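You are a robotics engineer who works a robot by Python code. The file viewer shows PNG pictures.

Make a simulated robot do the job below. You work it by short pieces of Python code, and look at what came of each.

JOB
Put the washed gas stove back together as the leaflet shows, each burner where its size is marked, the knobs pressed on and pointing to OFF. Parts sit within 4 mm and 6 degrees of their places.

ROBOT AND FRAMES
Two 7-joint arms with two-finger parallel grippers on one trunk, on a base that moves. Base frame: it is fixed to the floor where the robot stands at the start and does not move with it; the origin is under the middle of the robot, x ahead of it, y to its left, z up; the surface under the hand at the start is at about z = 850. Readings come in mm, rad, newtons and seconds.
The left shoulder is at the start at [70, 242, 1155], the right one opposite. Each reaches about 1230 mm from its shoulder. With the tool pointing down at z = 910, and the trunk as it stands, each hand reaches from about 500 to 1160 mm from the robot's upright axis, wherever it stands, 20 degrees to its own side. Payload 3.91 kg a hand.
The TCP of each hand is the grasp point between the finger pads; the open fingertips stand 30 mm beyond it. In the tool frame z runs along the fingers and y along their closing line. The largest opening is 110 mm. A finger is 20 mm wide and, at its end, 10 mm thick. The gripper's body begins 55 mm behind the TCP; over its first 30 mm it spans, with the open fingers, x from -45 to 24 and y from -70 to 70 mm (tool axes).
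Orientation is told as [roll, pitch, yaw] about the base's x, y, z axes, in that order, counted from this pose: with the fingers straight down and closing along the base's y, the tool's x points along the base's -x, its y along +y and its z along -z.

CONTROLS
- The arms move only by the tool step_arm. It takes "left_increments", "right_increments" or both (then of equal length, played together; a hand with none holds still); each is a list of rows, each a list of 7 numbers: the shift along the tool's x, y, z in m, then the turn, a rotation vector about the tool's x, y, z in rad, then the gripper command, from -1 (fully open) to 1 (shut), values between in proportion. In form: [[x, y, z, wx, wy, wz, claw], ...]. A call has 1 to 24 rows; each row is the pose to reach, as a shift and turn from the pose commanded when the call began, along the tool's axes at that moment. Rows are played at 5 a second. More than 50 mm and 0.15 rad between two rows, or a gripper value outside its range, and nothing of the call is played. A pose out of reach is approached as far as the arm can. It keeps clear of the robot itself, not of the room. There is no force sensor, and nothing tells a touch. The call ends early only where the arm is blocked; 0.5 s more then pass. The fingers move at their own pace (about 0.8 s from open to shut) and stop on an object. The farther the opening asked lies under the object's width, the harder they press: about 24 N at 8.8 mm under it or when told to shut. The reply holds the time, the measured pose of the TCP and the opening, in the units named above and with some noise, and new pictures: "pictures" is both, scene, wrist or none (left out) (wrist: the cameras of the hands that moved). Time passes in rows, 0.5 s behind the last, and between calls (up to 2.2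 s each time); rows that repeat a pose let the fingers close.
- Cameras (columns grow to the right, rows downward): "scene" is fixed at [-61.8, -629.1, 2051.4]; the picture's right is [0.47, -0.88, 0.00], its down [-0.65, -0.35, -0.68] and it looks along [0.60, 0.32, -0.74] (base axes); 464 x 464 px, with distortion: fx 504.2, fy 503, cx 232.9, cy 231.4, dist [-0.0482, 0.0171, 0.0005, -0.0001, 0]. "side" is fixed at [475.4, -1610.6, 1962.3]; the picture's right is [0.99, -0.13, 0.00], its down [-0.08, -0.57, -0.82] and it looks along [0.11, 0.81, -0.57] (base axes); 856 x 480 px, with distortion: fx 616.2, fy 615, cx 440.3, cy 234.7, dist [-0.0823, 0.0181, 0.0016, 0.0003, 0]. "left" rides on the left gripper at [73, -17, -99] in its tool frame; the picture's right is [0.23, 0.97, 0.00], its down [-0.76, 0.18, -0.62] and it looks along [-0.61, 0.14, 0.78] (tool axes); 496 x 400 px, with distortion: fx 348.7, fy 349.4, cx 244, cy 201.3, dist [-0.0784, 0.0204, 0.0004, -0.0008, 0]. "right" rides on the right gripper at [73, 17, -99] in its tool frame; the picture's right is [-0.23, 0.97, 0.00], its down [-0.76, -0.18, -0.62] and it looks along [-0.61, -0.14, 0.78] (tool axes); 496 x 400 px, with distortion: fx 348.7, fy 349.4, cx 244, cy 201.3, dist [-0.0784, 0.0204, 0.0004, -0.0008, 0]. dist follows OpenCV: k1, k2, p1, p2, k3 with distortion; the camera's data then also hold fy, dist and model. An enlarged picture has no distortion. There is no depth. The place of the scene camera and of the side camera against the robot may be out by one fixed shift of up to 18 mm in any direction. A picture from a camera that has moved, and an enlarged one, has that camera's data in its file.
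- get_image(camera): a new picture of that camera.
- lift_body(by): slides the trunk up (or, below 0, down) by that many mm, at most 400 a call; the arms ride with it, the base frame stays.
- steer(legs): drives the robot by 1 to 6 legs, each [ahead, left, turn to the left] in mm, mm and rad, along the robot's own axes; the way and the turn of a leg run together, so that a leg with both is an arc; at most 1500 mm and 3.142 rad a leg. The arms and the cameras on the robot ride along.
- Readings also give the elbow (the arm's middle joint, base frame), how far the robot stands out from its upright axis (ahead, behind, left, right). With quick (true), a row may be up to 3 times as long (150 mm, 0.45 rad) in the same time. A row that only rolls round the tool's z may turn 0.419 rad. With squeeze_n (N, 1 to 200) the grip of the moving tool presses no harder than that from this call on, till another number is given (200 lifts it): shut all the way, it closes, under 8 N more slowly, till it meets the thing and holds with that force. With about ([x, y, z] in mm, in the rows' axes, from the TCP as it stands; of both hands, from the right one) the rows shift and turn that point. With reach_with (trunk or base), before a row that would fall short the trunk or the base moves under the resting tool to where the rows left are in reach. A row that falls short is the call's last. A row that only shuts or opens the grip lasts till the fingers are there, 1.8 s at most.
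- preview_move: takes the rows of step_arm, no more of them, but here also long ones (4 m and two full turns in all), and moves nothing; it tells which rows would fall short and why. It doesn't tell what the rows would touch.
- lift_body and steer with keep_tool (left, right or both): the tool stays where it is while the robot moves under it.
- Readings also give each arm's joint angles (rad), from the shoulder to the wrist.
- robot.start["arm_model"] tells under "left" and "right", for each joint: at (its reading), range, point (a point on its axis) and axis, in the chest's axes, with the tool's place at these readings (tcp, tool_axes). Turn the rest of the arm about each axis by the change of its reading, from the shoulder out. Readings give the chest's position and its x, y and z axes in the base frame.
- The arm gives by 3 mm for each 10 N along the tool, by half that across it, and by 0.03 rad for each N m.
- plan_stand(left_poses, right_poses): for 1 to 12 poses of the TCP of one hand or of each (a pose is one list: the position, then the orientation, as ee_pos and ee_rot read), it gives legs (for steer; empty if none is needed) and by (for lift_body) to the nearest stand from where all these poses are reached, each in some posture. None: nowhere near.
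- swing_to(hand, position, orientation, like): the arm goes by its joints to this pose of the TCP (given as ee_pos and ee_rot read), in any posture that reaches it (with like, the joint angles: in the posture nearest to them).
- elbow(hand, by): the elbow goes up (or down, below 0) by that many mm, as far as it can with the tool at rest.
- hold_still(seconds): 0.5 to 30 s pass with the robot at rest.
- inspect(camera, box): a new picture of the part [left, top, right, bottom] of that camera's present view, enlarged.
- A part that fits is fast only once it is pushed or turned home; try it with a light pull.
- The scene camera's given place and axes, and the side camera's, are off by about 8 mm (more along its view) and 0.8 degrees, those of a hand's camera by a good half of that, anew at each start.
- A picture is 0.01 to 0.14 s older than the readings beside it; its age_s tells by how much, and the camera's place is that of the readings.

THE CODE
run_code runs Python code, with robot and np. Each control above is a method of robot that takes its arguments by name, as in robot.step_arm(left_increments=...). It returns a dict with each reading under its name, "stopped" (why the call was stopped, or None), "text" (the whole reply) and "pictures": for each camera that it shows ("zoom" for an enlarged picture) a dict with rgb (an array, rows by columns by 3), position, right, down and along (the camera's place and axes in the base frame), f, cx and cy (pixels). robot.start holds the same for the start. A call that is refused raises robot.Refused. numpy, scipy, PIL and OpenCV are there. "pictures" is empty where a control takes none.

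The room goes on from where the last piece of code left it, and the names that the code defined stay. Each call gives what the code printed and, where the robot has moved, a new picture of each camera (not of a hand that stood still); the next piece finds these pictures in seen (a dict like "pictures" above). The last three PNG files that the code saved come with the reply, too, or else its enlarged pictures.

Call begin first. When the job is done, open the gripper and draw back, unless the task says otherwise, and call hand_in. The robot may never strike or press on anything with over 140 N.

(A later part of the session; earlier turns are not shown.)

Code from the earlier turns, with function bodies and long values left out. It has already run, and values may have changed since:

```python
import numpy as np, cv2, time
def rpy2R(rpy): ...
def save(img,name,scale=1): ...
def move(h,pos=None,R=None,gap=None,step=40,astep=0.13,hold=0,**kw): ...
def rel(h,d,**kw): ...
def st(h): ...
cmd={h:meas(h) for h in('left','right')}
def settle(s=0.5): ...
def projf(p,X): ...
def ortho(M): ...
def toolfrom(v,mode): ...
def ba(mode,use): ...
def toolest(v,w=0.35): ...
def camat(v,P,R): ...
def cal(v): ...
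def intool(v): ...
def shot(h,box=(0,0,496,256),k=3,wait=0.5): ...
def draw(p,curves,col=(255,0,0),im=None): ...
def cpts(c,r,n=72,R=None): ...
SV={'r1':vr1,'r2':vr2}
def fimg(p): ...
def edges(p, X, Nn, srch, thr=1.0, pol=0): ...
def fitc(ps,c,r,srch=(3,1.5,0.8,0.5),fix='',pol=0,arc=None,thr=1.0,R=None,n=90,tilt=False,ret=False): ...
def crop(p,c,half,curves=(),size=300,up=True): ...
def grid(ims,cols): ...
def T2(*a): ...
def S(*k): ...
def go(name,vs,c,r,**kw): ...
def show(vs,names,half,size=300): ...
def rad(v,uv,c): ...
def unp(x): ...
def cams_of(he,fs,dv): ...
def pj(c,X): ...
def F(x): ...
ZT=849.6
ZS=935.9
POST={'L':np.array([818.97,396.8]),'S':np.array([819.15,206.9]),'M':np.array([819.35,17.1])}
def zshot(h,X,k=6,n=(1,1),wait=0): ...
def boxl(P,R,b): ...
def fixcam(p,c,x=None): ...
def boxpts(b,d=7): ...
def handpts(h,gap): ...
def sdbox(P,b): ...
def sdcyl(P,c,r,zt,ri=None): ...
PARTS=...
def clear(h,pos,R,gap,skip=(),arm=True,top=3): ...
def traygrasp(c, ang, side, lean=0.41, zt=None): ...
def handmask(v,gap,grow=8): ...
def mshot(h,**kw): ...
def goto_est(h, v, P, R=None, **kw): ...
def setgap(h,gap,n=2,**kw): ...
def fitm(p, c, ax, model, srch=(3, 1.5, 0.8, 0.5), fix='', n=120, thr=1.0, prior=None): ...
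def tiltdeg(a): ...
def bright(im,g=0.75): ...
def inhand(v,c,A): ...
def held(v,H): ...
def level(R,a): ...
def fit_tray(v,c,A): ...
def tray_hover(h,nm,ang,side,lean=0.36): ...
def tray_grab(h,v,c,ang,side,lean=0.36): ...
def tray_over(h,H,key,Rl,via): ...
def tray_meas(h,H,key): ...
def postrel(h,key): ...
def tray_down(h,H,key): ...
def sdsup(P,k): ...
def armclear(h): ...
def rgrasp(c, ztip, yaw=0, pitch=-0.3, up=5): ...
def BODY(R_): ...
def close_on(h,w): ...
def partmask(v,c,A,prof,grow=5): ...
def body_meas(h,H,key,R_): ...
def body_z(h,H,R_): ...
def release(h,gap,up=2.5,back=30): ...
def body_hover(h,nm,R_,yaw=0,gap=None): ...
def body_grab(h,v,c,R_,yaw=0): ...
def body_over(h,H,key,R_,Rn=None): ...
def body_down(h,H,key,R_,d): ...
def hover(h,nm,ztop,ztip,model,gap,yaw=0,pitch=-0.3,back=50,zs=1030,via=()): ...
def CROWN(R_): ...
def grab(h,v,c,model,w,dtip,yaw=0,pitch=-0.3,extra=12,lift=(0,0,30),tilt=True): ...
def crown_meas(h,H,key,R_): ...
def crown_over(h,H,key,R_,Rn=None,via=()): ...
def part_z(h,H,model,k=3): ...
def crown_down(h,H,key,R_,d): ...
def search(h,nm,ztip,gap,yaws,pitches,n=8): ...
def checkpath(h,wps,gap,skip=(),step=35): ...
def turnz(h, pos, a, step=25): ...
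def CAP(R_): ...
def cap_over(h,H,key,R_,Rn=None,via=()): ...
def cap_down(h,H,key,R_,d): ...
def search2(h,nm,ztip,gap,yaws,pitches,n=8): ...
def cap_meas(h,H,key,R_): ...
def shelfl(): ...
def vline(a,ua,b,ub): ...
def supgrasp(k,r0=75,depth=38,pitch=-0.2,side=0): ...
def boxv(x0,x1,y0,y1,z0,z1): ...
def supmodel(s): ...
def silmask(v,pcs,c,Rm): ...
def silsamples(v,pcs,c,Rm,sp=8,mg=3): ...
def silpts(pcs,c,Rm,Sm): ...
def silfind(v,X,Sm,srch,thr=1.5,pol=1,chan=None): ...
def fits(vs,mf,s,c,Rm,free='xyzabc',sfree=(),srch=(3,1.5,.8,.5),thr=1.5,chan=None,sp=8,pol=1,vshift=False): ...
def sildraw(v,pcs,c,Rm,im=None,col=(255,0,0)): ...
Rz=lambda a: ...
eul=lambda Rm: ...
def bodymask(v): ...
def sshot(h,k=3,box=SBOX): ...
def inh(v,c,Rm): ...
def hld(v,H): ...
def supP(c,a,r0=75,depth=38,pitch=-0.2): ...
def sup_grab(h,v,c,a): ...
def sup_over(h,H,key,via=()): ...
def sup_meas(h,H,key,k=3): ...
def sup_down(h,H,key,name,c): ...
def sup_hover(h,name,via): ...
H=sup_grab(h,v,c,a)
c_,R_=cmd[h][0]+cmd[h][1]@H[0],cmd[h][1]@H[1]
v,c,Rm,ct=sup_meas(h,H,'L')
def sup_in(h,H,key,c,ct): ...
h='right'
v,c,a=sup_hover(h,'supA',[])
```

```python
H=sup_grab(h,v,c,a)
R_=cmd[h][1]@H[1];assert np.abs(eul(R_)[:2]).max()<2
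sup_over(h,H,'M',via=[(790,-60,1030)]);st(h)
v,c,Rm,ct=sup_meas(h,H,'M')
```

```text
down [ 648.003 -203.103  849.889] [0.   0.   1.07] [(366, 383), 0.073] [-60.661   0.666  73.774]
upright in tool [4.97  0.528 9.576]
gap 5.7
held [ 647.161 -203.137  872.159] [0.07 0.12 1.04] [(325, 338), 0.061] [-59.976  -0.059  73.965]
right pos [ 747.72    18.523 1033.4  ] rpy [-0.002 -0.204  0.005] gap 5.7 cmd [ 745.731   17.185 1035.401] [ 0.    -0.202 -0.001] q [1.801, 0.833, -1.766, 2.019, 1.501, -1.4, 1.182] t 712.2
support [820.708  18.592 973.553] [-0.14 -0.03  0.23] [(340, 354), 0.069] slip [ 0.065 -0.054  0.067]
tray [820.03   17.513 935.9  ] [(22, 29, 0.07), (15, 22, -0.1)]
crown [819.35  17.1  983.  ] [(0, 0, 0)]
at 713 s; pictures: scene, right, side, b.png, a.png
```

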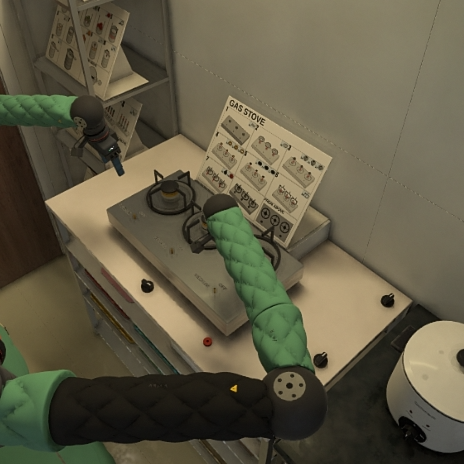

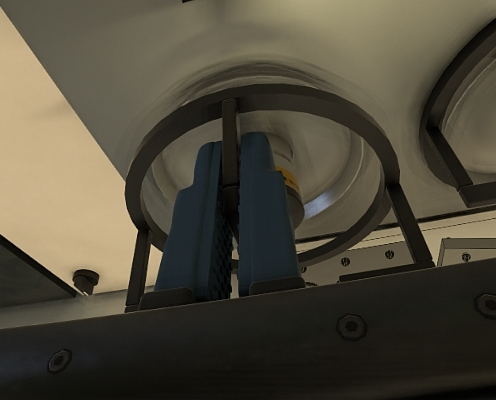

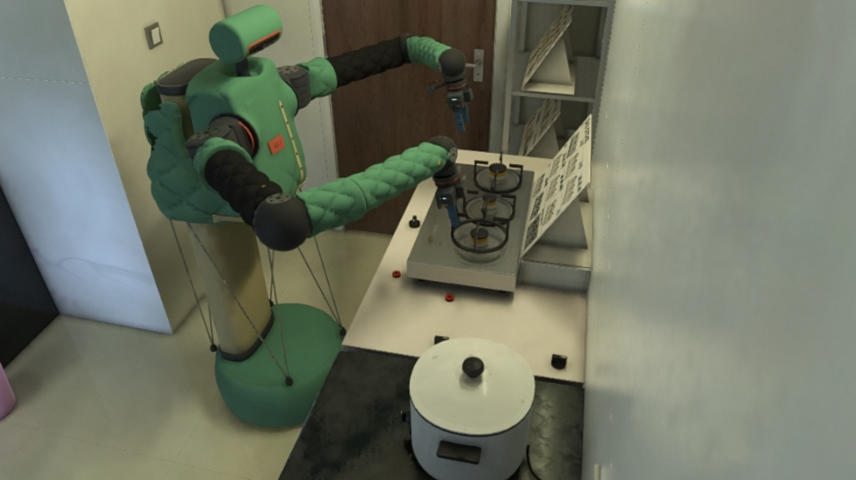

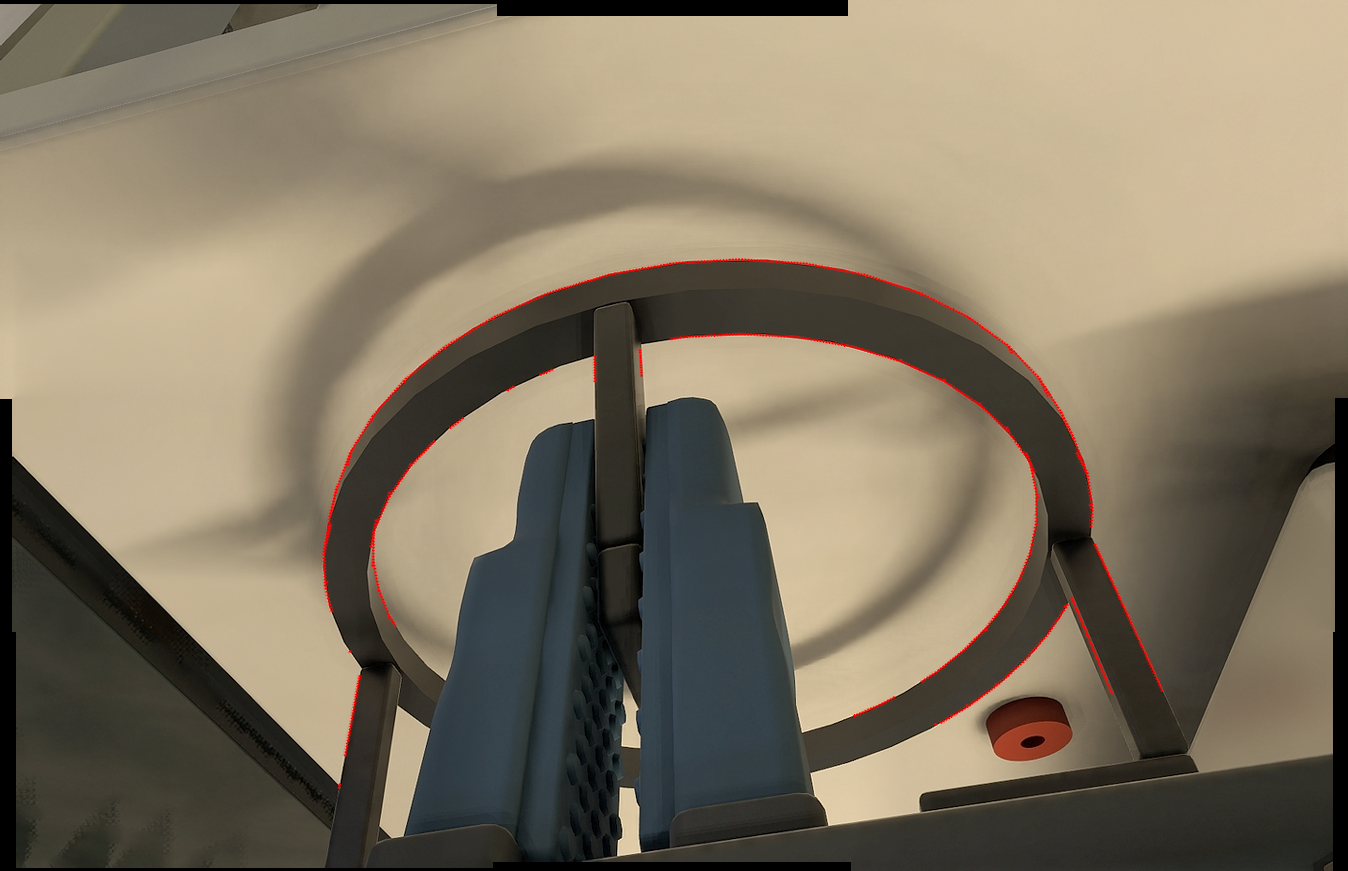

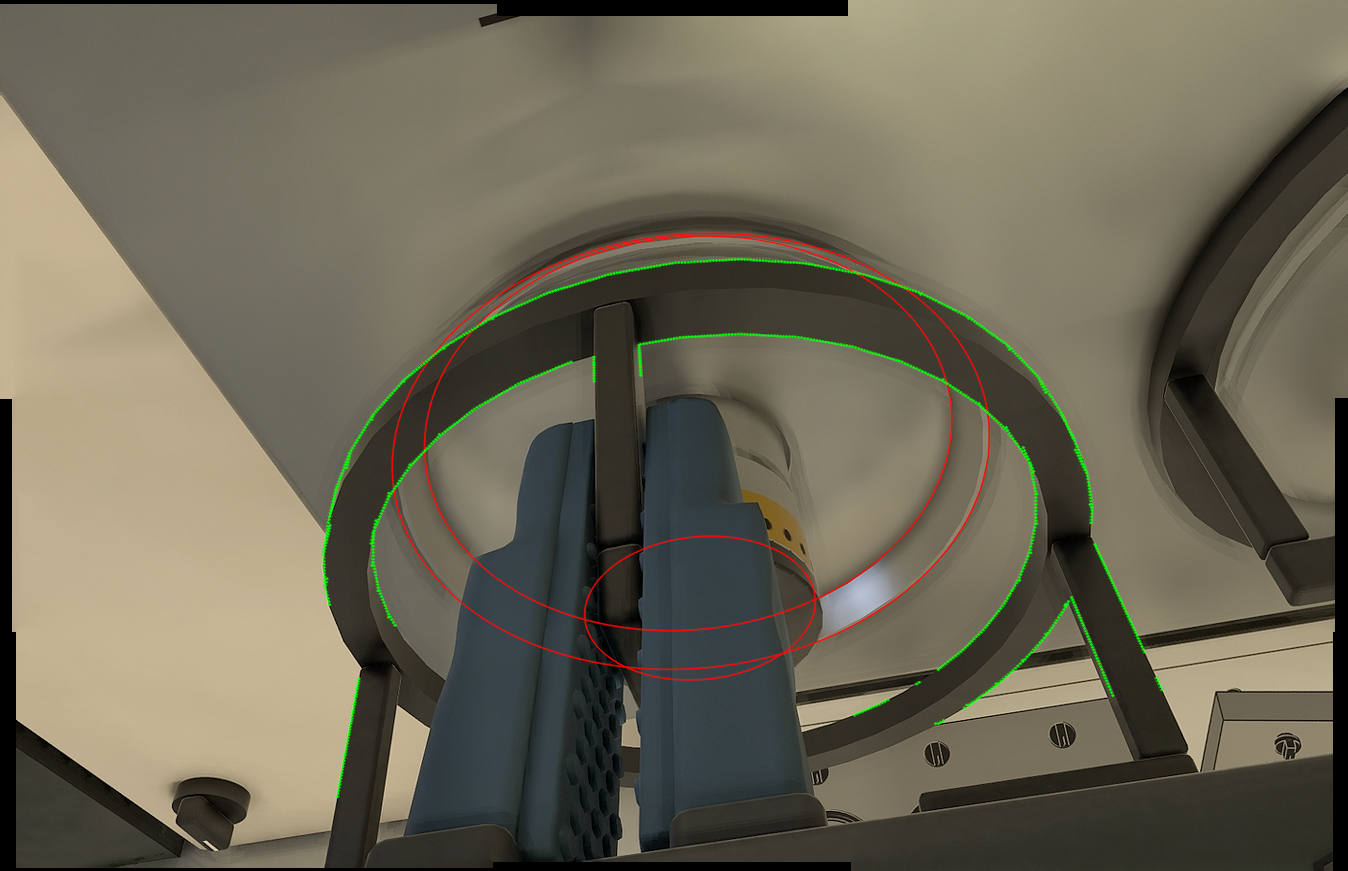

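```python
c=sup_in(h,H,'M',c,ct)
```

```text
support [819.675  17.028 955.207] [-0.17  0.02  0.18] [(354, 367), 0.068] slip [ 0.085 -0.047  0.041]
tray [821.746  17.505 935.9  ] [(26, 34, 0.08), (14, 21, -0.12)]
crown [819.35  17.1  983.  ] [(0, 0, 0)]
support [820.545  17.611 945.693] [-0.18 -0.47  0.38] [(323, 347), 0.073] slip [ 0.071 -0.033  0.033]
tray [820.677  17.46  935.9  ] [(1, 5, 0.5), (21, 21, 0.01)]
crown [819.35  17.1  983.  ] [(0, 0, 0)]
lag [-0.189  0.902 -0.203]
at 717 s; pictures: scene, right, side, a.png
```

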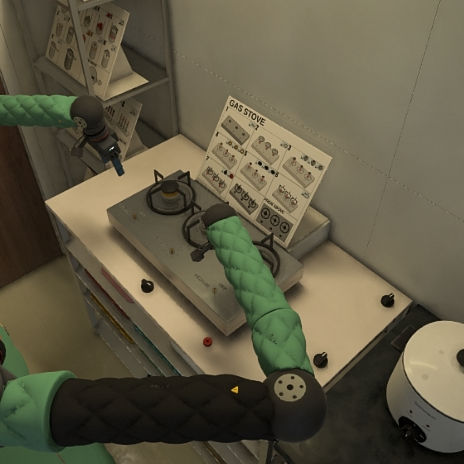

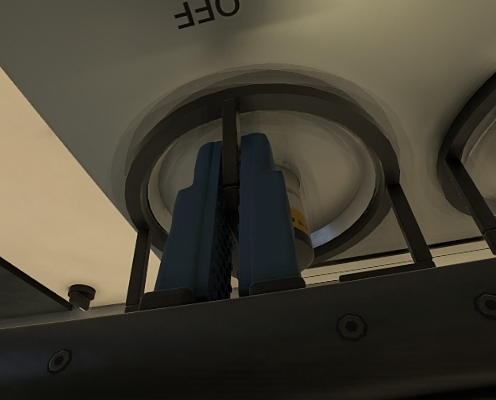

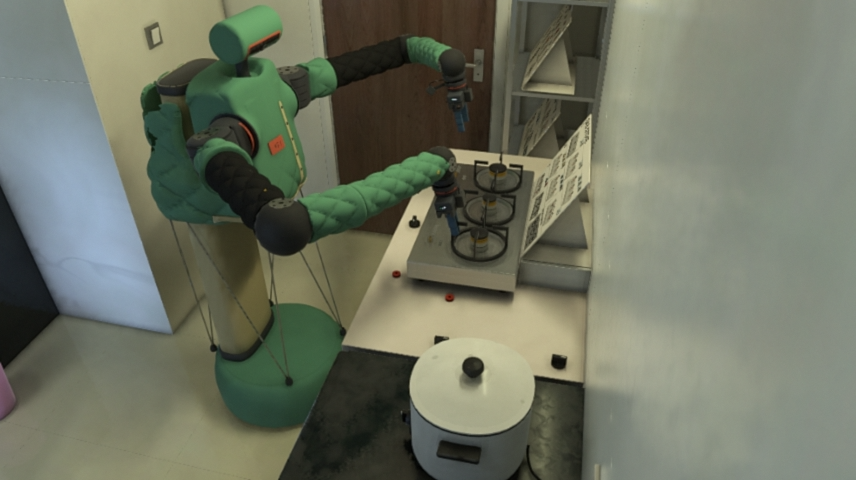

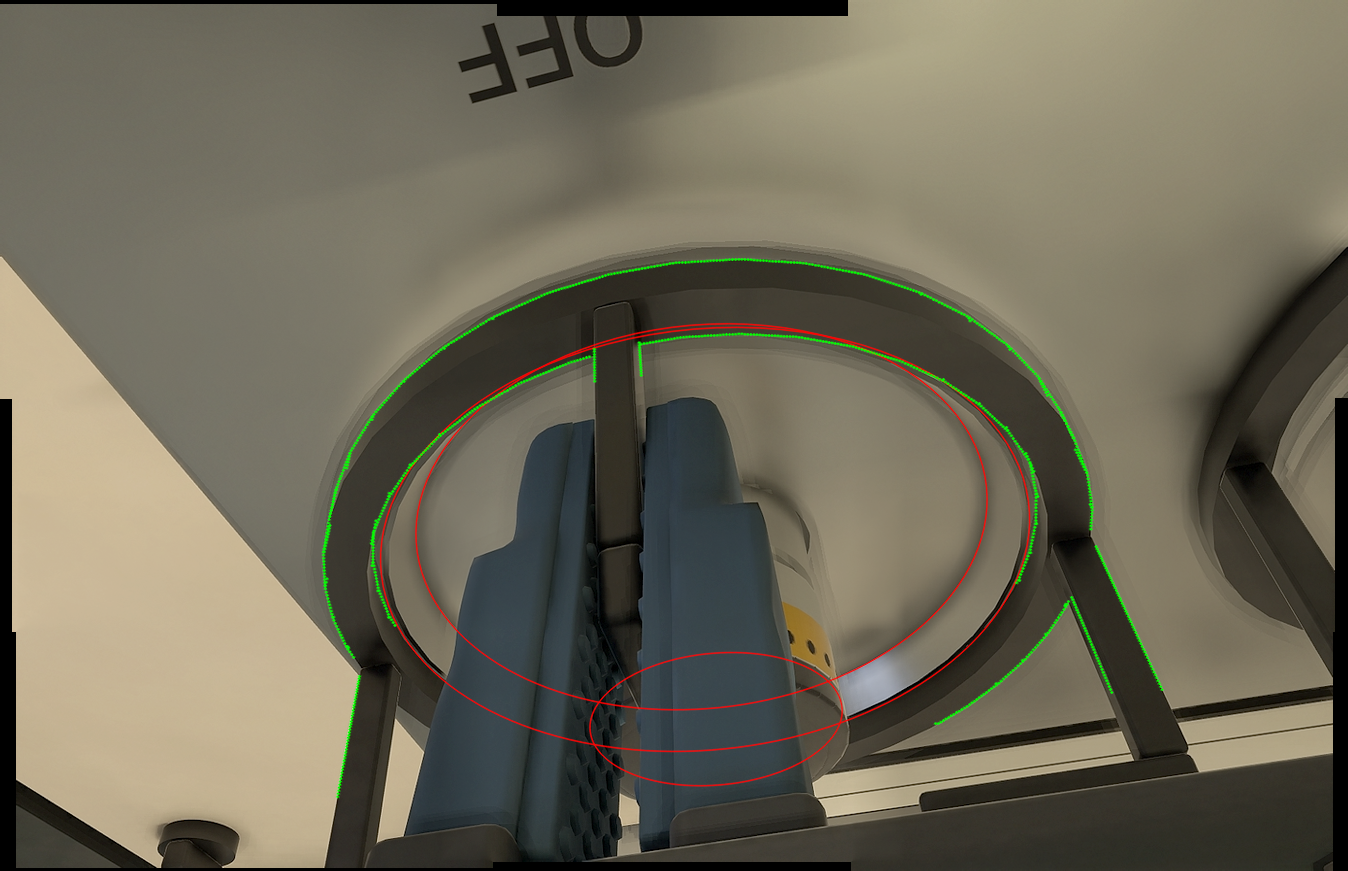

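```python
rel(h,[0,0,-3.5],step=1.3)
v,c,Rm,ct=sup_meas(h,H,'M');print('lag',v['T'][0]-cmd[h][0])
```

```text
support [820.316  17.151 940.977] [-0.1   0.06  0.1 ] [(300, 372), 0.075] slip [ 0.14   0.014 -0.007]
tray [821.077  17.412 935.9  ] [(0, 0, 0), (14, 21, 0.02)]
crown [819.35  17.1  983.  ] [(0, 0, 0)]
lag [ 0.162  0.615 -0.824]
at 719 s; pictures: scene, right, side, a.png
```

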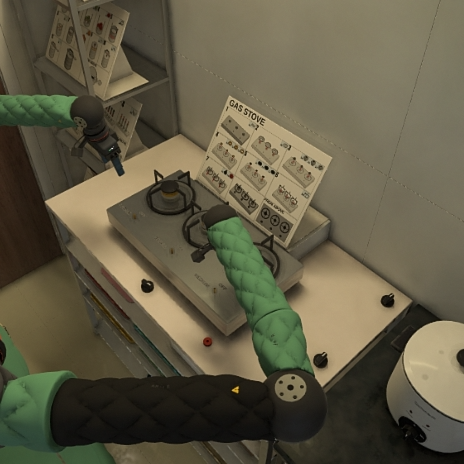

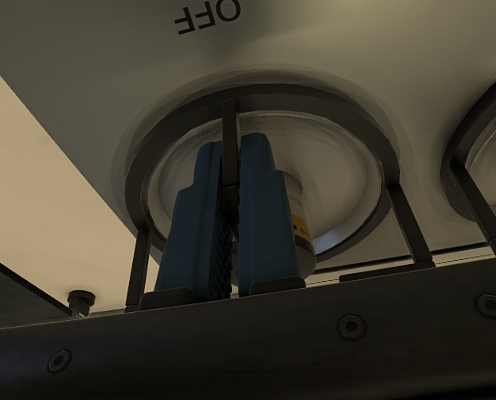

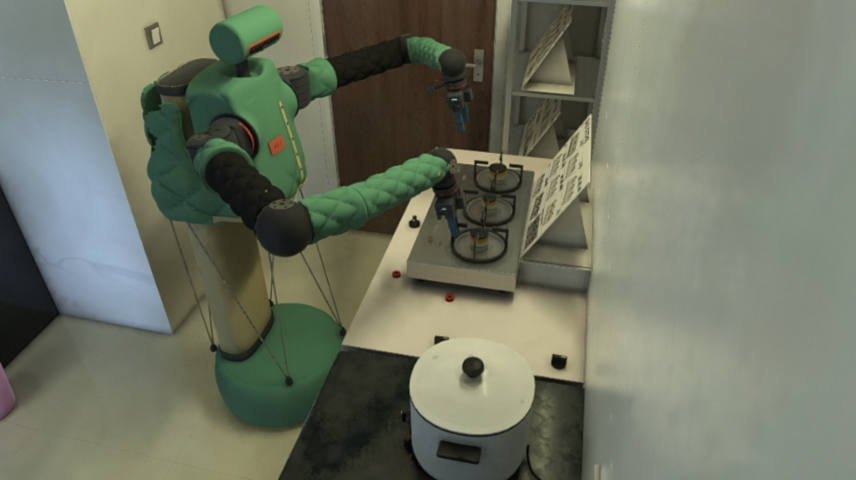

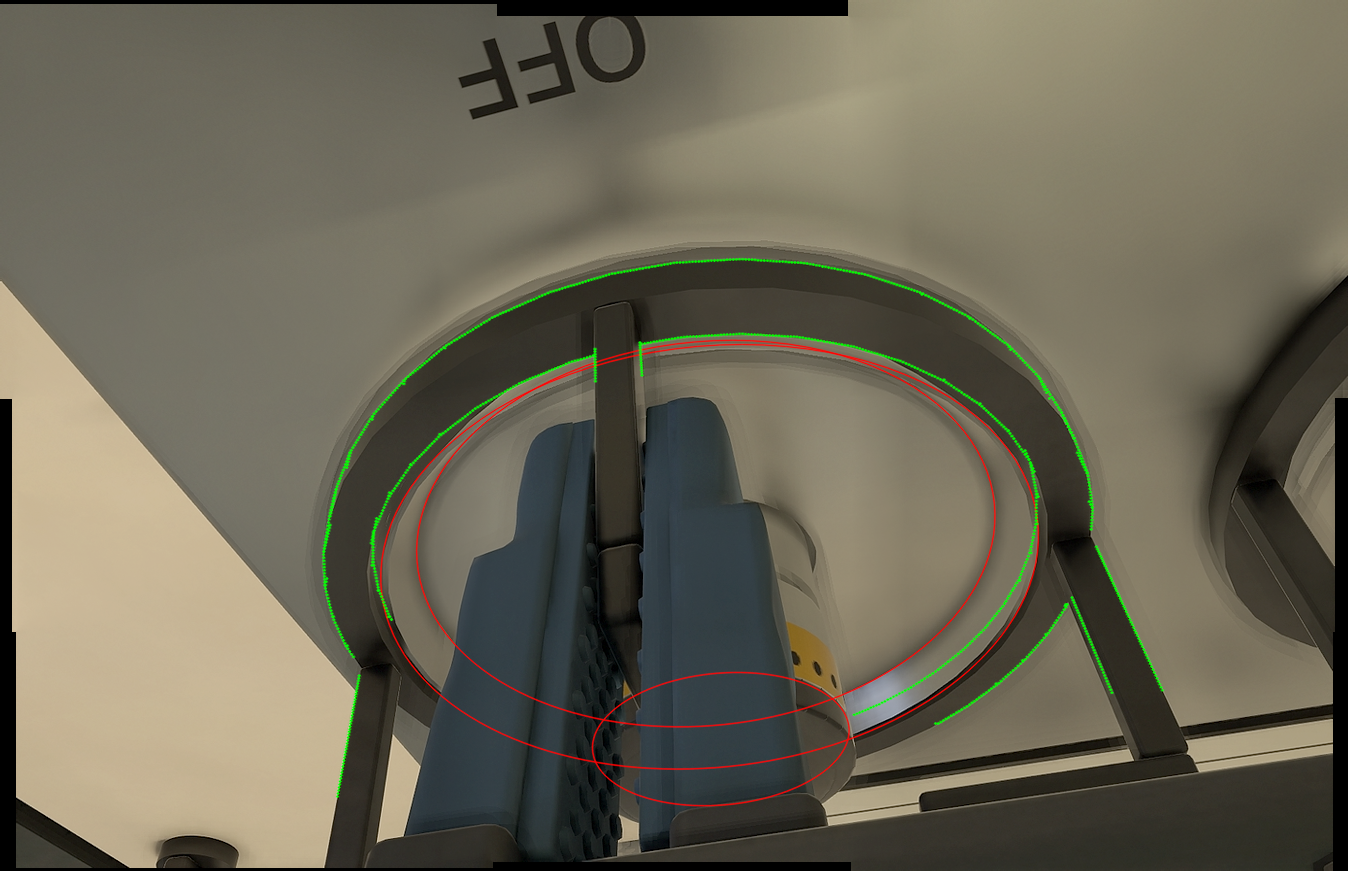

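```python
sup_down(h,H,'M','supA',c)
print([k for k in SV])
```

```text
down [819.611  17.683 934.365] [-0.11 -0.09  0.15] [(255, 377), 0.108] slip [ 0.12  -0.027  0.092] lag [-0.536  1.159 -1.409]
placed [820.847  16.24  933.883] [-0.05 -0.11  0.11] [(301, 455), 0.098]
['r1', 'r2', 'r3', 'r4', 'r5', 'r6', 'r7', 'l1', 'l2', 'l3', 'l4', 'l5', 'l6', 'l7', 'c0', 'c1', 'c2', 'c3', 'c4', 'c5', 'c6', 'c7', 'c8', 'c9', 'c10', 'c11', 'c12', 'c13', 'c14', 'c15', 'c16', 'c17', 'c18', 'c19', 'c20', 'c21', 'r8', 'r9', 'r10', 'r11', 'k1', 'k2', 's1', 's2', 'h1', 'h2', 'supB1', 'supB2']
at 725 s; pictures: scene, right, side, b.png
```

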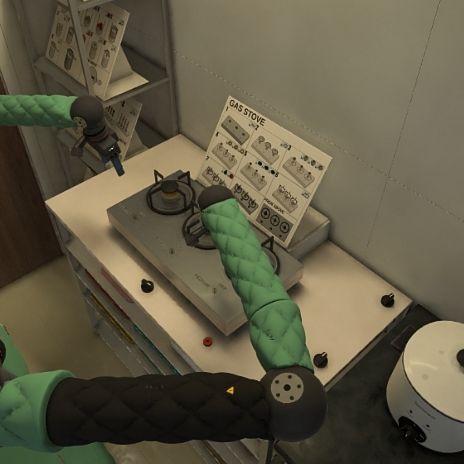

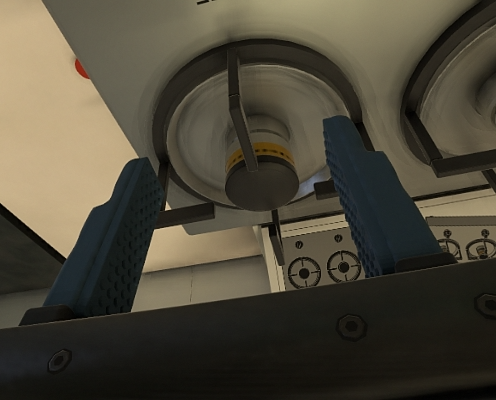

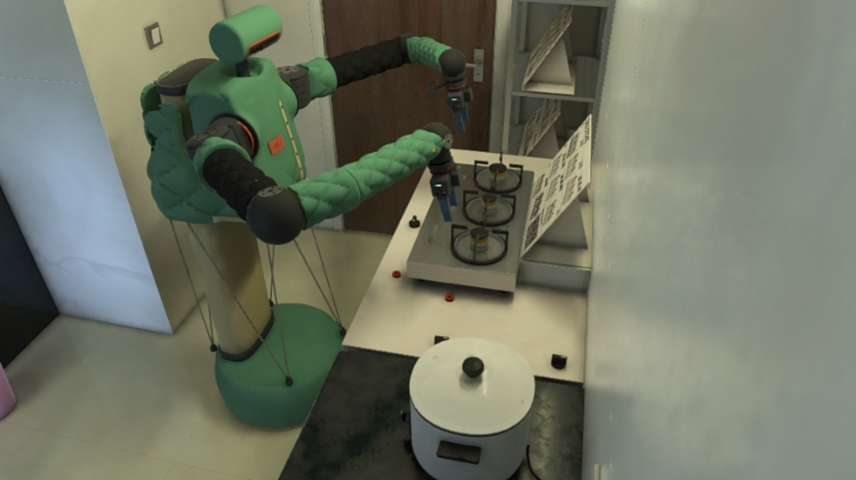

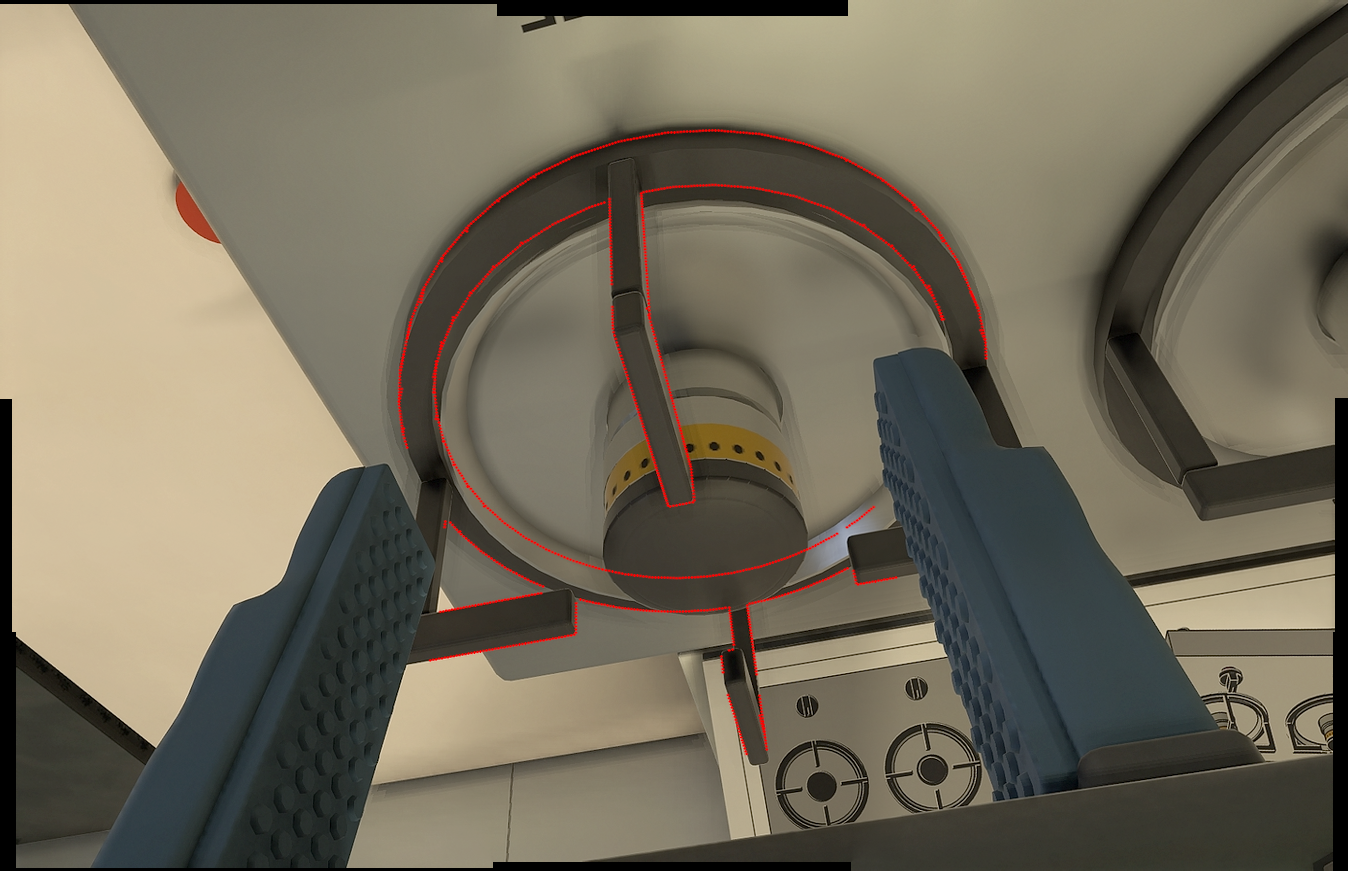

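```python
R=rpy2R([0,-0.65,0.3]);p_=np.array([760,130,1110.])
print(checkpath(h,[([735,30,1110],R),(p_,R)],90))
move(h,[735,30,1110],R,gap=100,step=25);move(h,p_,R,step=25)
v=mshot(h,box=(60,60,470,290),k=4);save(bright(v['rgb'][::-1,::-1].copy()),'a.png')
SPIN={k:np.array([POST[k][0]-140,POST[k][1],954.]) for k in POST}
R=rpy2R([0,-0.3,0]);p_=SPIN['M']+[5,0,8]-30*R[:,2]
print(checkpath(h,[([660,20,1100],R),(p_,R)],60))
move(h,[660,20,1100],R,gap=60,step=25);move(h,p_,R,step=15)
settle();z=zshot(h,SPIN['M']-[0,0,9],k=6);SV['spM1']=z;save(bright(cv2.resize(z['rgb'],None,fx=2,fy=2,interpolation=cv2.INTER_CUBIC)),'b.png');print(z['rgb'].shape,projf(z,SPIN['M'])*2)
```

```text
[(62.7, 'fing', 'supA'), (75.7, 'fing', 'supA'), (77.6, 'fing', 'supB')]
[(22.8, 'fing', 'stove'), (50.2, 'fing', 'stove'), (60.9, 'fing', 'supA')]
(395, 496, 3) [505.314 570.961]
at 732 s; pictures: scene, right, side, a.png, b.png
```

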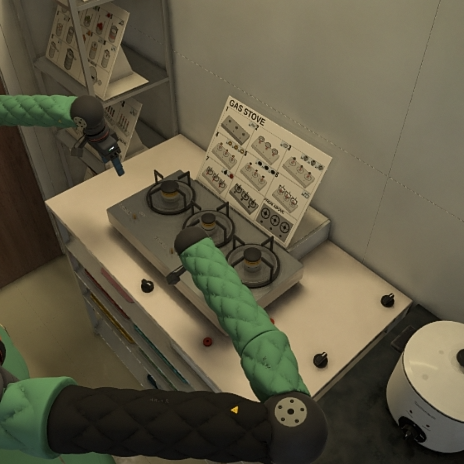

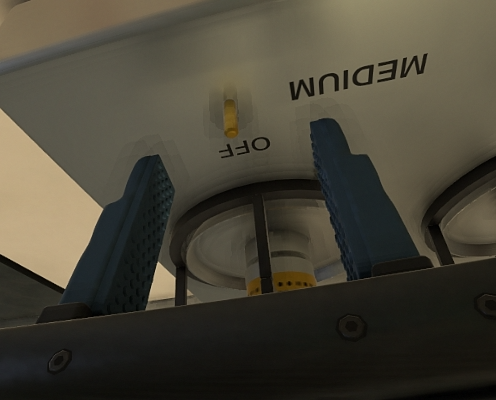

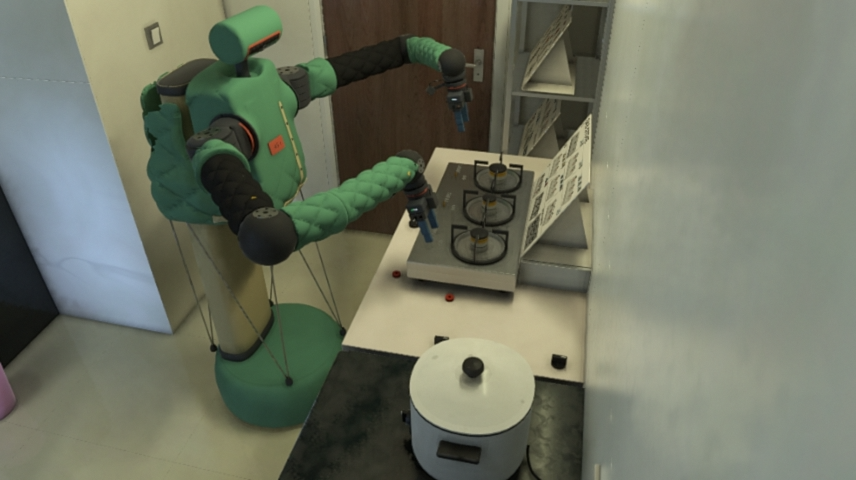

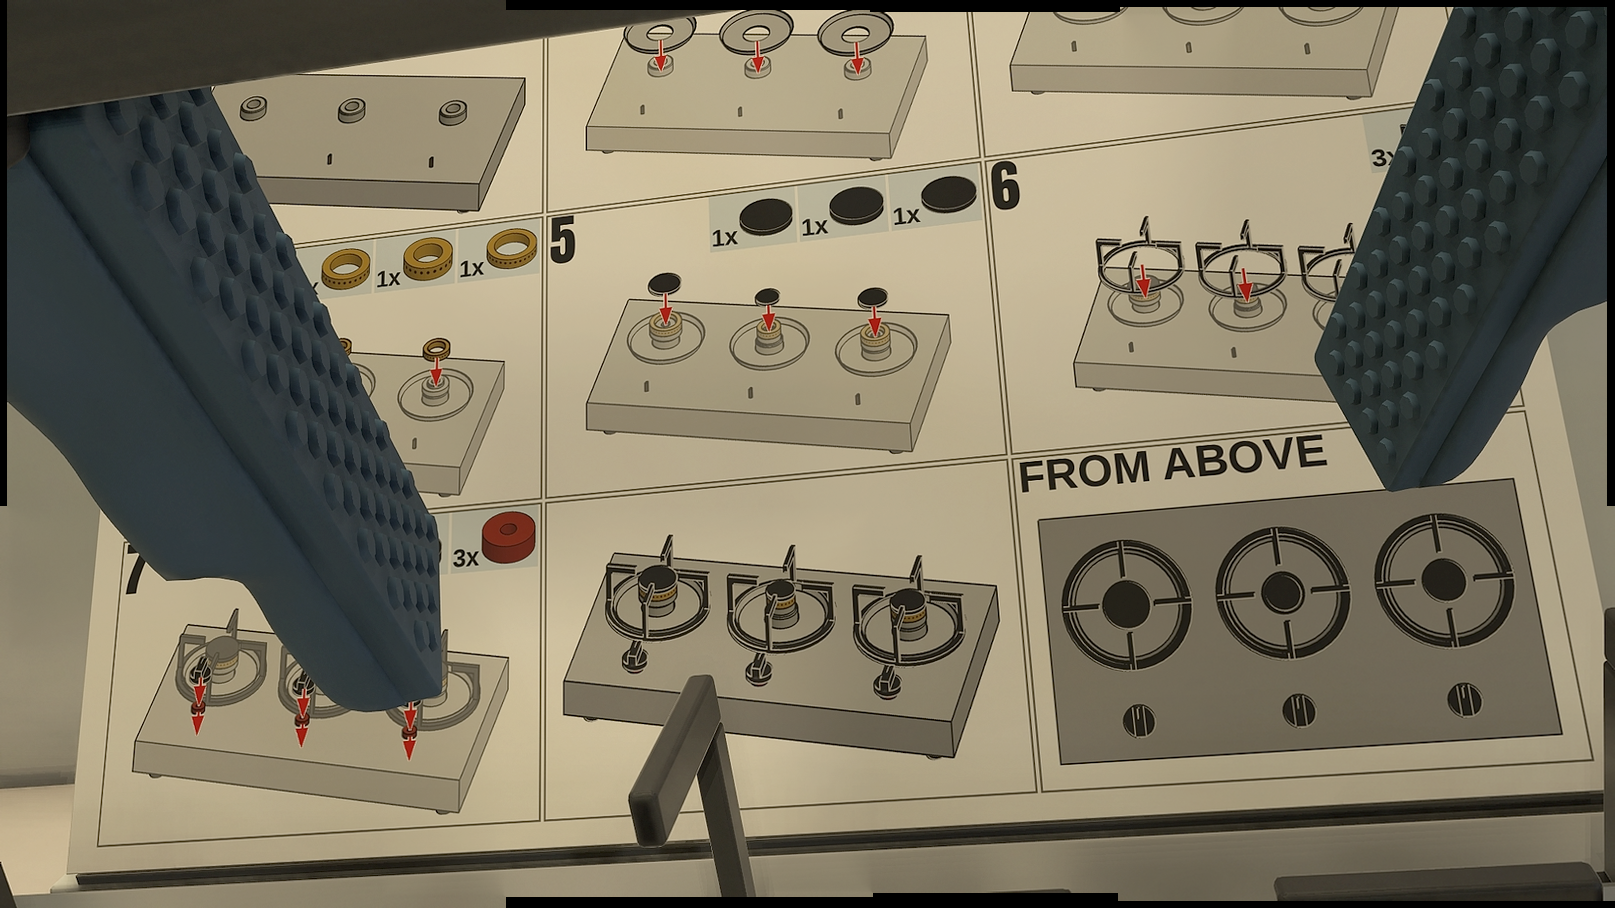

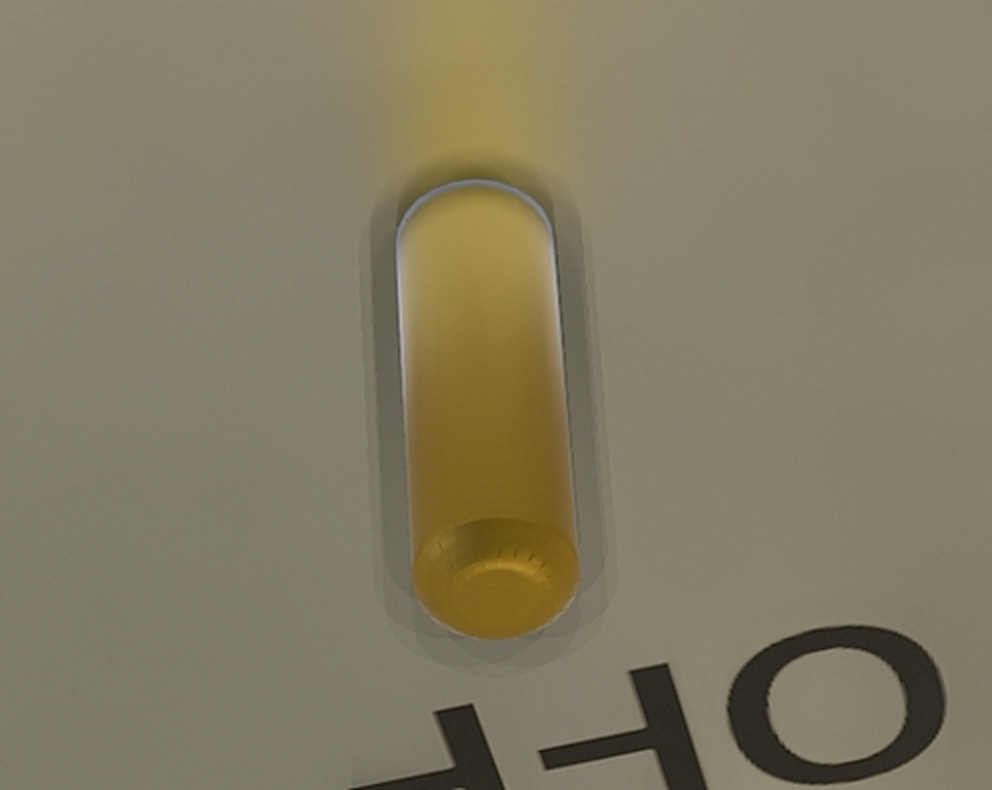

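```python
def cyl(prof,N=24): return np.array([[r*np.cos(a),r*np.sin(a),z] for r,z in prof for a in 2*np.pi*np.arange(N)/N])
def spinmodel(s): r,Hh,ch=s;return [cyl([(r,0),(r,Hh-ch),(r-ch,Hh)])]
def fullmask(v):
    if 'mask' not in v: v['mask']=np.ones(v['rgb'].shape[:2],bool)
    v['mask']=v['mask']&(v['rgb'].sum(2)>0);return v
z=fullmask(SV['spM1'])
yel=lambda im: -(im[...,0]-im[...,2])
for name,kw in (('gray',dict(pol=0)),('yel',dict(chan=yel))):
    c,Rm,s,i=fits(z,spinmodel,[3,19,1.5],np.r_[SPIN['M'][:2],ZS],np.eye(3),free='xy',sfree=(0,1),srch=(1.5,.8,.4,.2),sp=4,**kw);print(name,c,s,i)
def up2(v,k=2):
    q=dict(v);q['rgb']=cv2.resize(v['rgb'],None,fx=k,fy=k,interpolation=cv2.INTER_CUBIC);q['mask']=cv2.resize(v['mask'].astype(np.uint8),None,fx=k,fy=k,interpolation=cv2.INTER_NEAREST)>0
    q['f']=v['f']*k;q['cx']=(v['cx']+.5)*k-.5;q['cy']=(v['cy']+.5)*k-.5;return q
print({k:z[k] for k in ('f','cx','cy')},z.keys())
R=rpy2R([0,-0.6,0.0]);p_=SPIN['M']+[5,0,10]-30*R[:,2]
print(checkpath(h,[(p_,R)],60))
move(h,p_,R,step=10,astep=.06);settle();z2=fullmask(zshot(h,SPIN['M']-[0,0,9],k=6));SV['spM2']=z2
for name,kw in (('gray',dict(pol=0)),('yel',dict(chan=yel))):
    c2,Rm,s2,i=fits(z2,spinmodel,[3,19,1.5],np.r_[SPIN['M'][:2],ZS],np.eye(3),free='xy',sfree=(0,1),srch=(1.5,.8,.4,.2),sp=4,**kw);print(name,c2,s2,i)
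save(np.hstack([bright(sildraw(up2(z),spinmodel(s),c,Rm))[:780,200:800],bright(sildraw(up2(z2),spinmodel(s2),c2,Rm))[:780,200:800]]),'a.png')
```

```text
gray [679.677  16.67  935.9  ] [ 2.971 19.408  1.5  ] [(130, 130), 0.036]
yel [679.947  16.615 935.9  ] [ 2.904 19.302  1.5  ] [(126, 126), 0.043]
{'f': 2018.7, 'cx': np.float64(321.0), 'cy': np.float64(686.0)} dict_keys(['position', 'right', 'down', 'along', 'rgb', 'f', 'cx', 'cy', 'hand', 'tool', 'cmd', 'q', 'raw', 'T', 'mask'])
[(22.2, 'fing', 'stove')]
gray [679.982  16.263 935.9  ] [ 2.962 19.156  1.5  ] [(135, 147), 0.067]
yel [679.992  16.277 935.9  ] [ 2.937 19.164  1.5  ] [(147, 147), 0.03]
at 734 s; pictures: scene, right, side, a.png
```

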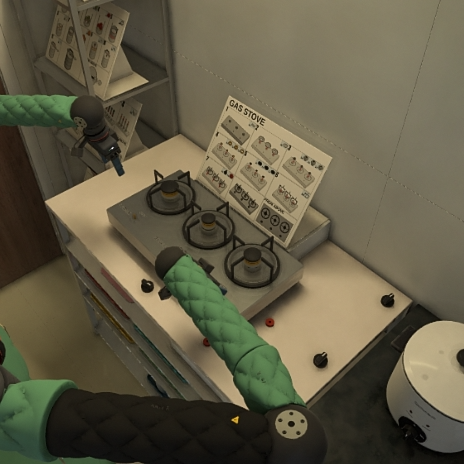

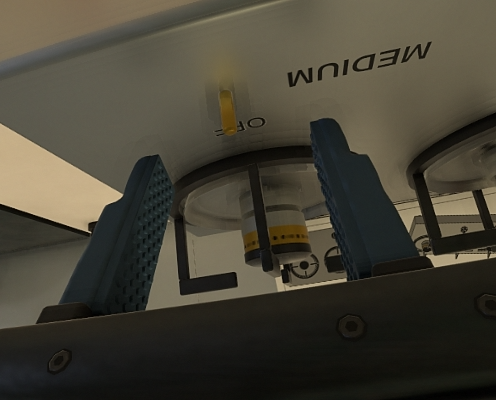

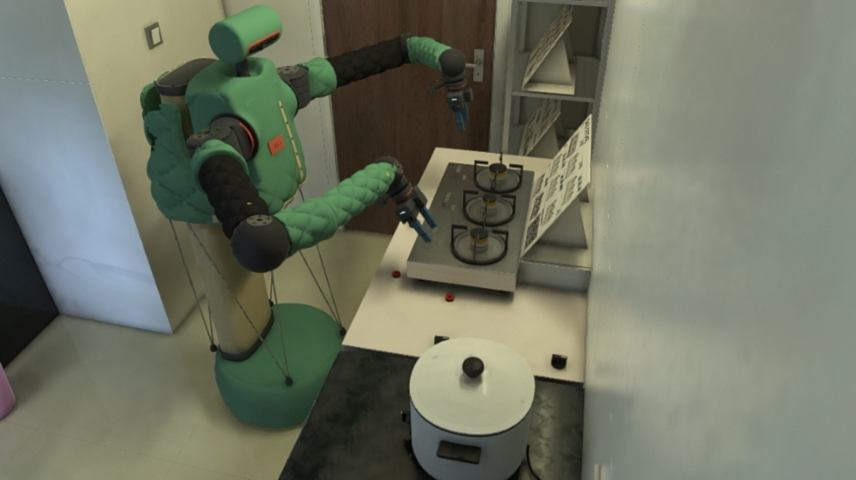

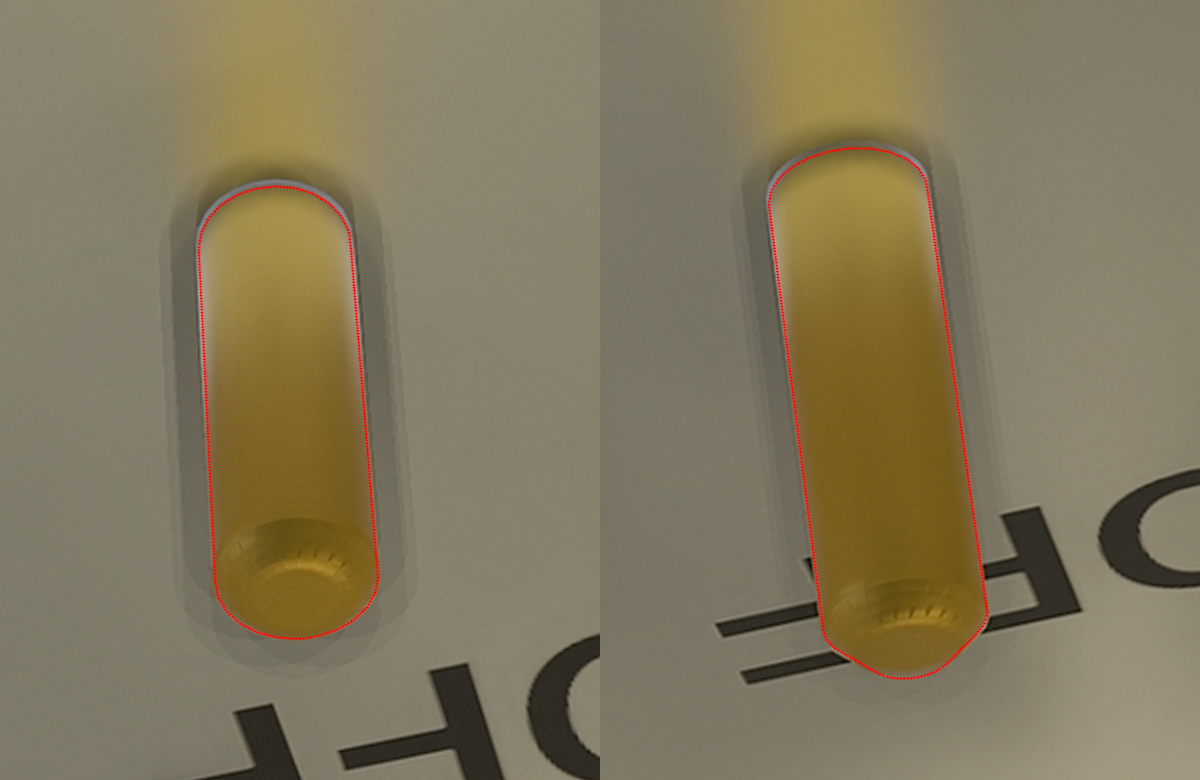

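```python
SPS=[2.98,19.7,1.5]
for k in POST: SPIN[k]=np.array([POST[k][0]-139.6,POST[k][1],ZS]);PARTS['spin'+k]=(tuple(SPIN[k][:2]),3,956)
R=rpy2R([0,-0.3,0]);move(h,[640,0,1040],R,step=15,astep=.08)
for hh,nm,yaws in (('right','redB',[0,.3]),('right','redA',[0,.5,1,1.57]),('left','redC',[-1.57,-1.2,-.9,-.6,-.3,0])):
    print(nm);search2(hh,nm,ZT+4.5,40,yaws,[-.3,-.45,-.6,-.15],n=8)
for hh,nm,yaws in (('right','knobA',[0]),('right','knobB',[0]),('right','knobC',[-1.57,1.57,0]),('left','knobC',[-1.57,1.57,0])):
    print(hh,nm);search2(hh,nm,ZT+4.5,50,yaws,[0,-.15,-.3,-.45,-.6],n=8)
```

```text
redB
-0.45 0 [(25.9, 'fing', 'stove'), (34.9, 'body', 'stove'), (75.2, 'body', 'spinM')] [ 1.6   1.1  -1.94  2.42  0.85 -1.26  1.47]
-0.6 0 [(25.6, 'fing', 'stove'), (47.5, 'body', 'stove'), (78.1, 'fing', 'spinM')] [ 1.55  1.12 -1.94  2.47  0.63 -1.27  1.55]
-0.3 0 [(21.8, 'body', 'stove'), (26.2, 'fing', 'stove'), (61.7, 'body', 'spinM')] [ 1.63  1.08 -1.93  2.37  1.06 -1.26  1.38]
-0.45 0.3 [(17.5, 'fing', 'stove'), (25.2, 'body', 'stove'), (81.6, 'wrist', 'stove')] [ 1.62  1.16 -1.96  2.41  0.91 -1.1   1.12]
-0.6 0.3 [(17.3, 'fing', 'stove'), (37.0, 'body', 'stove'), (85.8, 'fing', 'spinM')] [ 1.57  1.2  -1.96  2.45  0.69 -1.04  1.21]
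-0.3 0.3 [(14.0, 'body', 'stove'), (17.8, 'fing', 'stove'), (69.8, 'wrist', 'stove')] [ 1.65  1.11 -1.95  2.36  1.1  -1.16  1.04]
-0.15 0 [(9.9, 'body', 'stove'), (26.7, 'fing', 'stove'), (48.6, 'body', 'spinM')] [ 1.65  1.05 -1.92  2.3   1.26 -1.29  1.3 ]
-0.15 0.3 [(7.7, 'body', 'stove'), (18.1, 'fing', 'stove'), (59.3, 'wrist', 'stove')] [ 1.66  1.07 -1.94  2.3   1.28 -1.24  0.97]
redA
-0.45 1.57 [(24.0, 'fing', 'stove'), (33.2, 'body', 'stove'), (38.3, 'cam', 'knobA')] [ 1.4   1.07 -1.6   1.78  1.83 -1.14 -0.97]
-0.3 1.57 [(20.2, 'body', 'stove'), (24.3, 'fing', 'stove'), (33.8, 'body', 'supA')] [ 1.49  1.04 -1.7   1.8   1.72 -1.19 -0.87]
-0.6 1.57 [(16.6, 'cam', 'knobA'), (23.7, 'fing', 'stove'), (44.9, 'fing', 'supA')] [ 1.3   1.1  -1.5   1.76  1.95 -1.1  -1.08]
-0.45 1 [(9.6, 'fing', 'stove'), (9.8, 'body', 'stove'), (51.6, 'fing', 'supA')] [ 1.53  1.12 -1.78  1.91  1.59 -0.91 -0.25]
-0.6 1 [(9.4, 'fing', 'stove'), (15.0, 'body', 'stove'), (51.4, 'fing', 'supA')] [ 1.48  1.17 -1.74  1.93  1.64 -0.76 -0.33]
-0.15 1.57 [(9.1, 'body', 'stove'), (20.2, 'body', 'supA'), (24.7, 'fing', 'stove')] [ 1.57  1.   -1.78  1.82  1.62 -1.25 -0.78]
-0.3 1 [(5.5, 'body', 'stove'), (9.9, 'fing', 'stove'), (44.0, 'body', 'supA')] [ 1.57  1.07 -1.81  1.89  1.56 -1.05 -0.2 ]
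-0.15 1 [(3.5, 'body', 'stove'), (7.8, 'fing', 'stove'), (30.6, 'body', 'supA')] [ 1.61  1.01 -1.83  1.87  1.54 -1.19 -0.16]
redC
right knobA
-0.6 0 [(94.7, 'body', 'handle'), (109.8, 'body', 'pot'), (115.2, 'body', 'redA')] [ 1.64  1.3  -1.94  1.96  0.99 -0.85  0.91]
-0.45 0 [(82.4, 'body', 'handle'), (102.9, 'body', 'pot'), (114.2, 'fing', 'handle')] [ 1.66  1.26 -1.93  1.91  1.18 -0.96  0.79]
-0.3 0 [(70.3, 'body', 'handle'), (96.5, 'body', 'pot'), (109.0, 'fing', 'handle')] [ 1.66  1.22 -1.91  1.84  1.33 -1.08  0.69]
-0.15 0 [(59.2, 'body', 'handle'), (91.0, 'body', 'pot'), (94.3, 'wrist', 'handle')] [ 1.65  1.17 -1.88  1.77  1.46 -1.2   0.62]
0 0 [(49.5, 'body', 'handle'), (74.2, 'fore', 'handle'), (76.8, 'wrist', 'handle')] [ 1.63  1.12 -1.86  1.69  1.57 -1.33  0.56]
right knobB
-0.3 0 [(30.9, 'fore', 'handle'), (40.0, 'body', 'handle'), (40.6, 'body', 'wall')] [ 1.5   0.7  -1.69  0.93  1.56 -1.11  0.24]
-0.15 0 [(27.0, 'body', 'wall'), (30.0, 'fore', 'wall'), (31.1, 'wrist', 'wall')] [ 1.49  0.61 -1.67  0.77  1.61 -1.27  0.15]
-0.45 0 [(23.2, 'fore', 'handle'), (33.9, 'body', 'handle'), (45.0, 'wrist', 'handle')] [ 1.51  0.76 -1.73  1.06  1.48 -0.94  0.34]
-0.6 0 [(16.8, 'fore', 'handle'), (30.3, 'body', 'handle'), (45.0, 'wrist', 'handle')] [ 1.52  0.81 -1.78  1.15  1.38 -0.77  0.46]
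0 0 [(-2.1, 'fore', 'wall'), (5.0, 'wrist', 'wall'), (10.0, 'body', 'wall')] [ 1.48  0.49 -1.64  0.53  1.63 -1.44  0.03]
right knobC
-0.45 0 [(37.6, 'fing', 'stove'), (45.7, 'body', 'stove'), (83.9, 'fing', 'spinS')] [ 1.54  0.49 -1.85  2.29  0.92 -1.5   1.88]
-0.6 0 [(37.3, 'fing', 'stove'), (58.7, 'body', 'stove'), (83.7, 'fing', 'spinS')] [ 1.52  0.48 -1.87  2.33  0.74 -1.58  1.94]
-0.3 0 [(32.1, 'body', 'stove'), (37.9, 'fing', 'stove'), (73.1, 'body', 'spinS')] [ 1.57  0.5  -1.84  2.25  1.1  -1.43  1.81]
-0.15 0 [(18.6, 'body', 'stove'), (38.4, 'fing', 'stove'), (60.0, 'body', 'spinS')] [ 1.58  0.5  -1.83  2.19  1.28 -1.38  1.72]
0 0 [(4.9, 'body', 'stove'), (38.0, 'fing', 'stove'), (44.6, 'body', 'spinS')] [ 1.59  0.51 -1.82  2.13  1.45 -1.36  1.62]
0 -1.57 [(2.9, 'body', 'stove'), (6.0, 'fing', 'stove'), (22.6, 'body', 'spinS')] [ 2.27  0.01 -2.57  2.12  2.03 -0.49  3.  ]
0 1.57 [(2.9, 'body', 'stove'), (6.0, 'fing', 'stove'), (22.6, 'body', 'spinS')] [ 1.63  0.5  -1.86  2.13  1.47 -1.32  0.06]
left knobC
-0.45 0 [(37.6, 'fing', 'stove'), (45.7, 'body', 'stove'), (83.9, 'fing', 'spinS')] [ 1.24  0.59 -1.55  2.33 -2.33  1.7  -1.46]
-0.6 0 [(37.3, 'fing', 'stove'), (58.7, 'body', 'stove'), (83.7, 'fing', 'spinS')] [ 1.22  0.59 -1.58  2.37 -2.52  1.74 -1.44]
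-0.3 0 [(32.1, 'body', 'stove'), (37.9, 'fing', 'stove'), (73.1, 'body', 'spinS')] [ 1.26  0.59 -1.53  2.28 -2.15  1.67 -1.49]
-0.15 0 [(18.6, 'body', 'stove'), (38.4, 'fing', 'stove'), (60.0, 'body', 'spinS')] [ 1.28  0.6  -1.52  2.22 -1.98  1.64 -1.53]
0 0 [(4.9, 'body', 'stove'), (38.0, 'fing', 'stove'), (44.6, 'body', 'spinS')] [ 1.3   0.59 -1.51  2.16 -1.81  1.62 -1.58]
0 1.57 [(2.9, 'body', 'stove'), (6.0, 'fing', 'stove'), (22.6, 'body', 'spinS')] [ 1.18  0.58 -1.38  2.16 -1.86  1.73 -0.04]
at 736 s; pictures: scene, right, side
```

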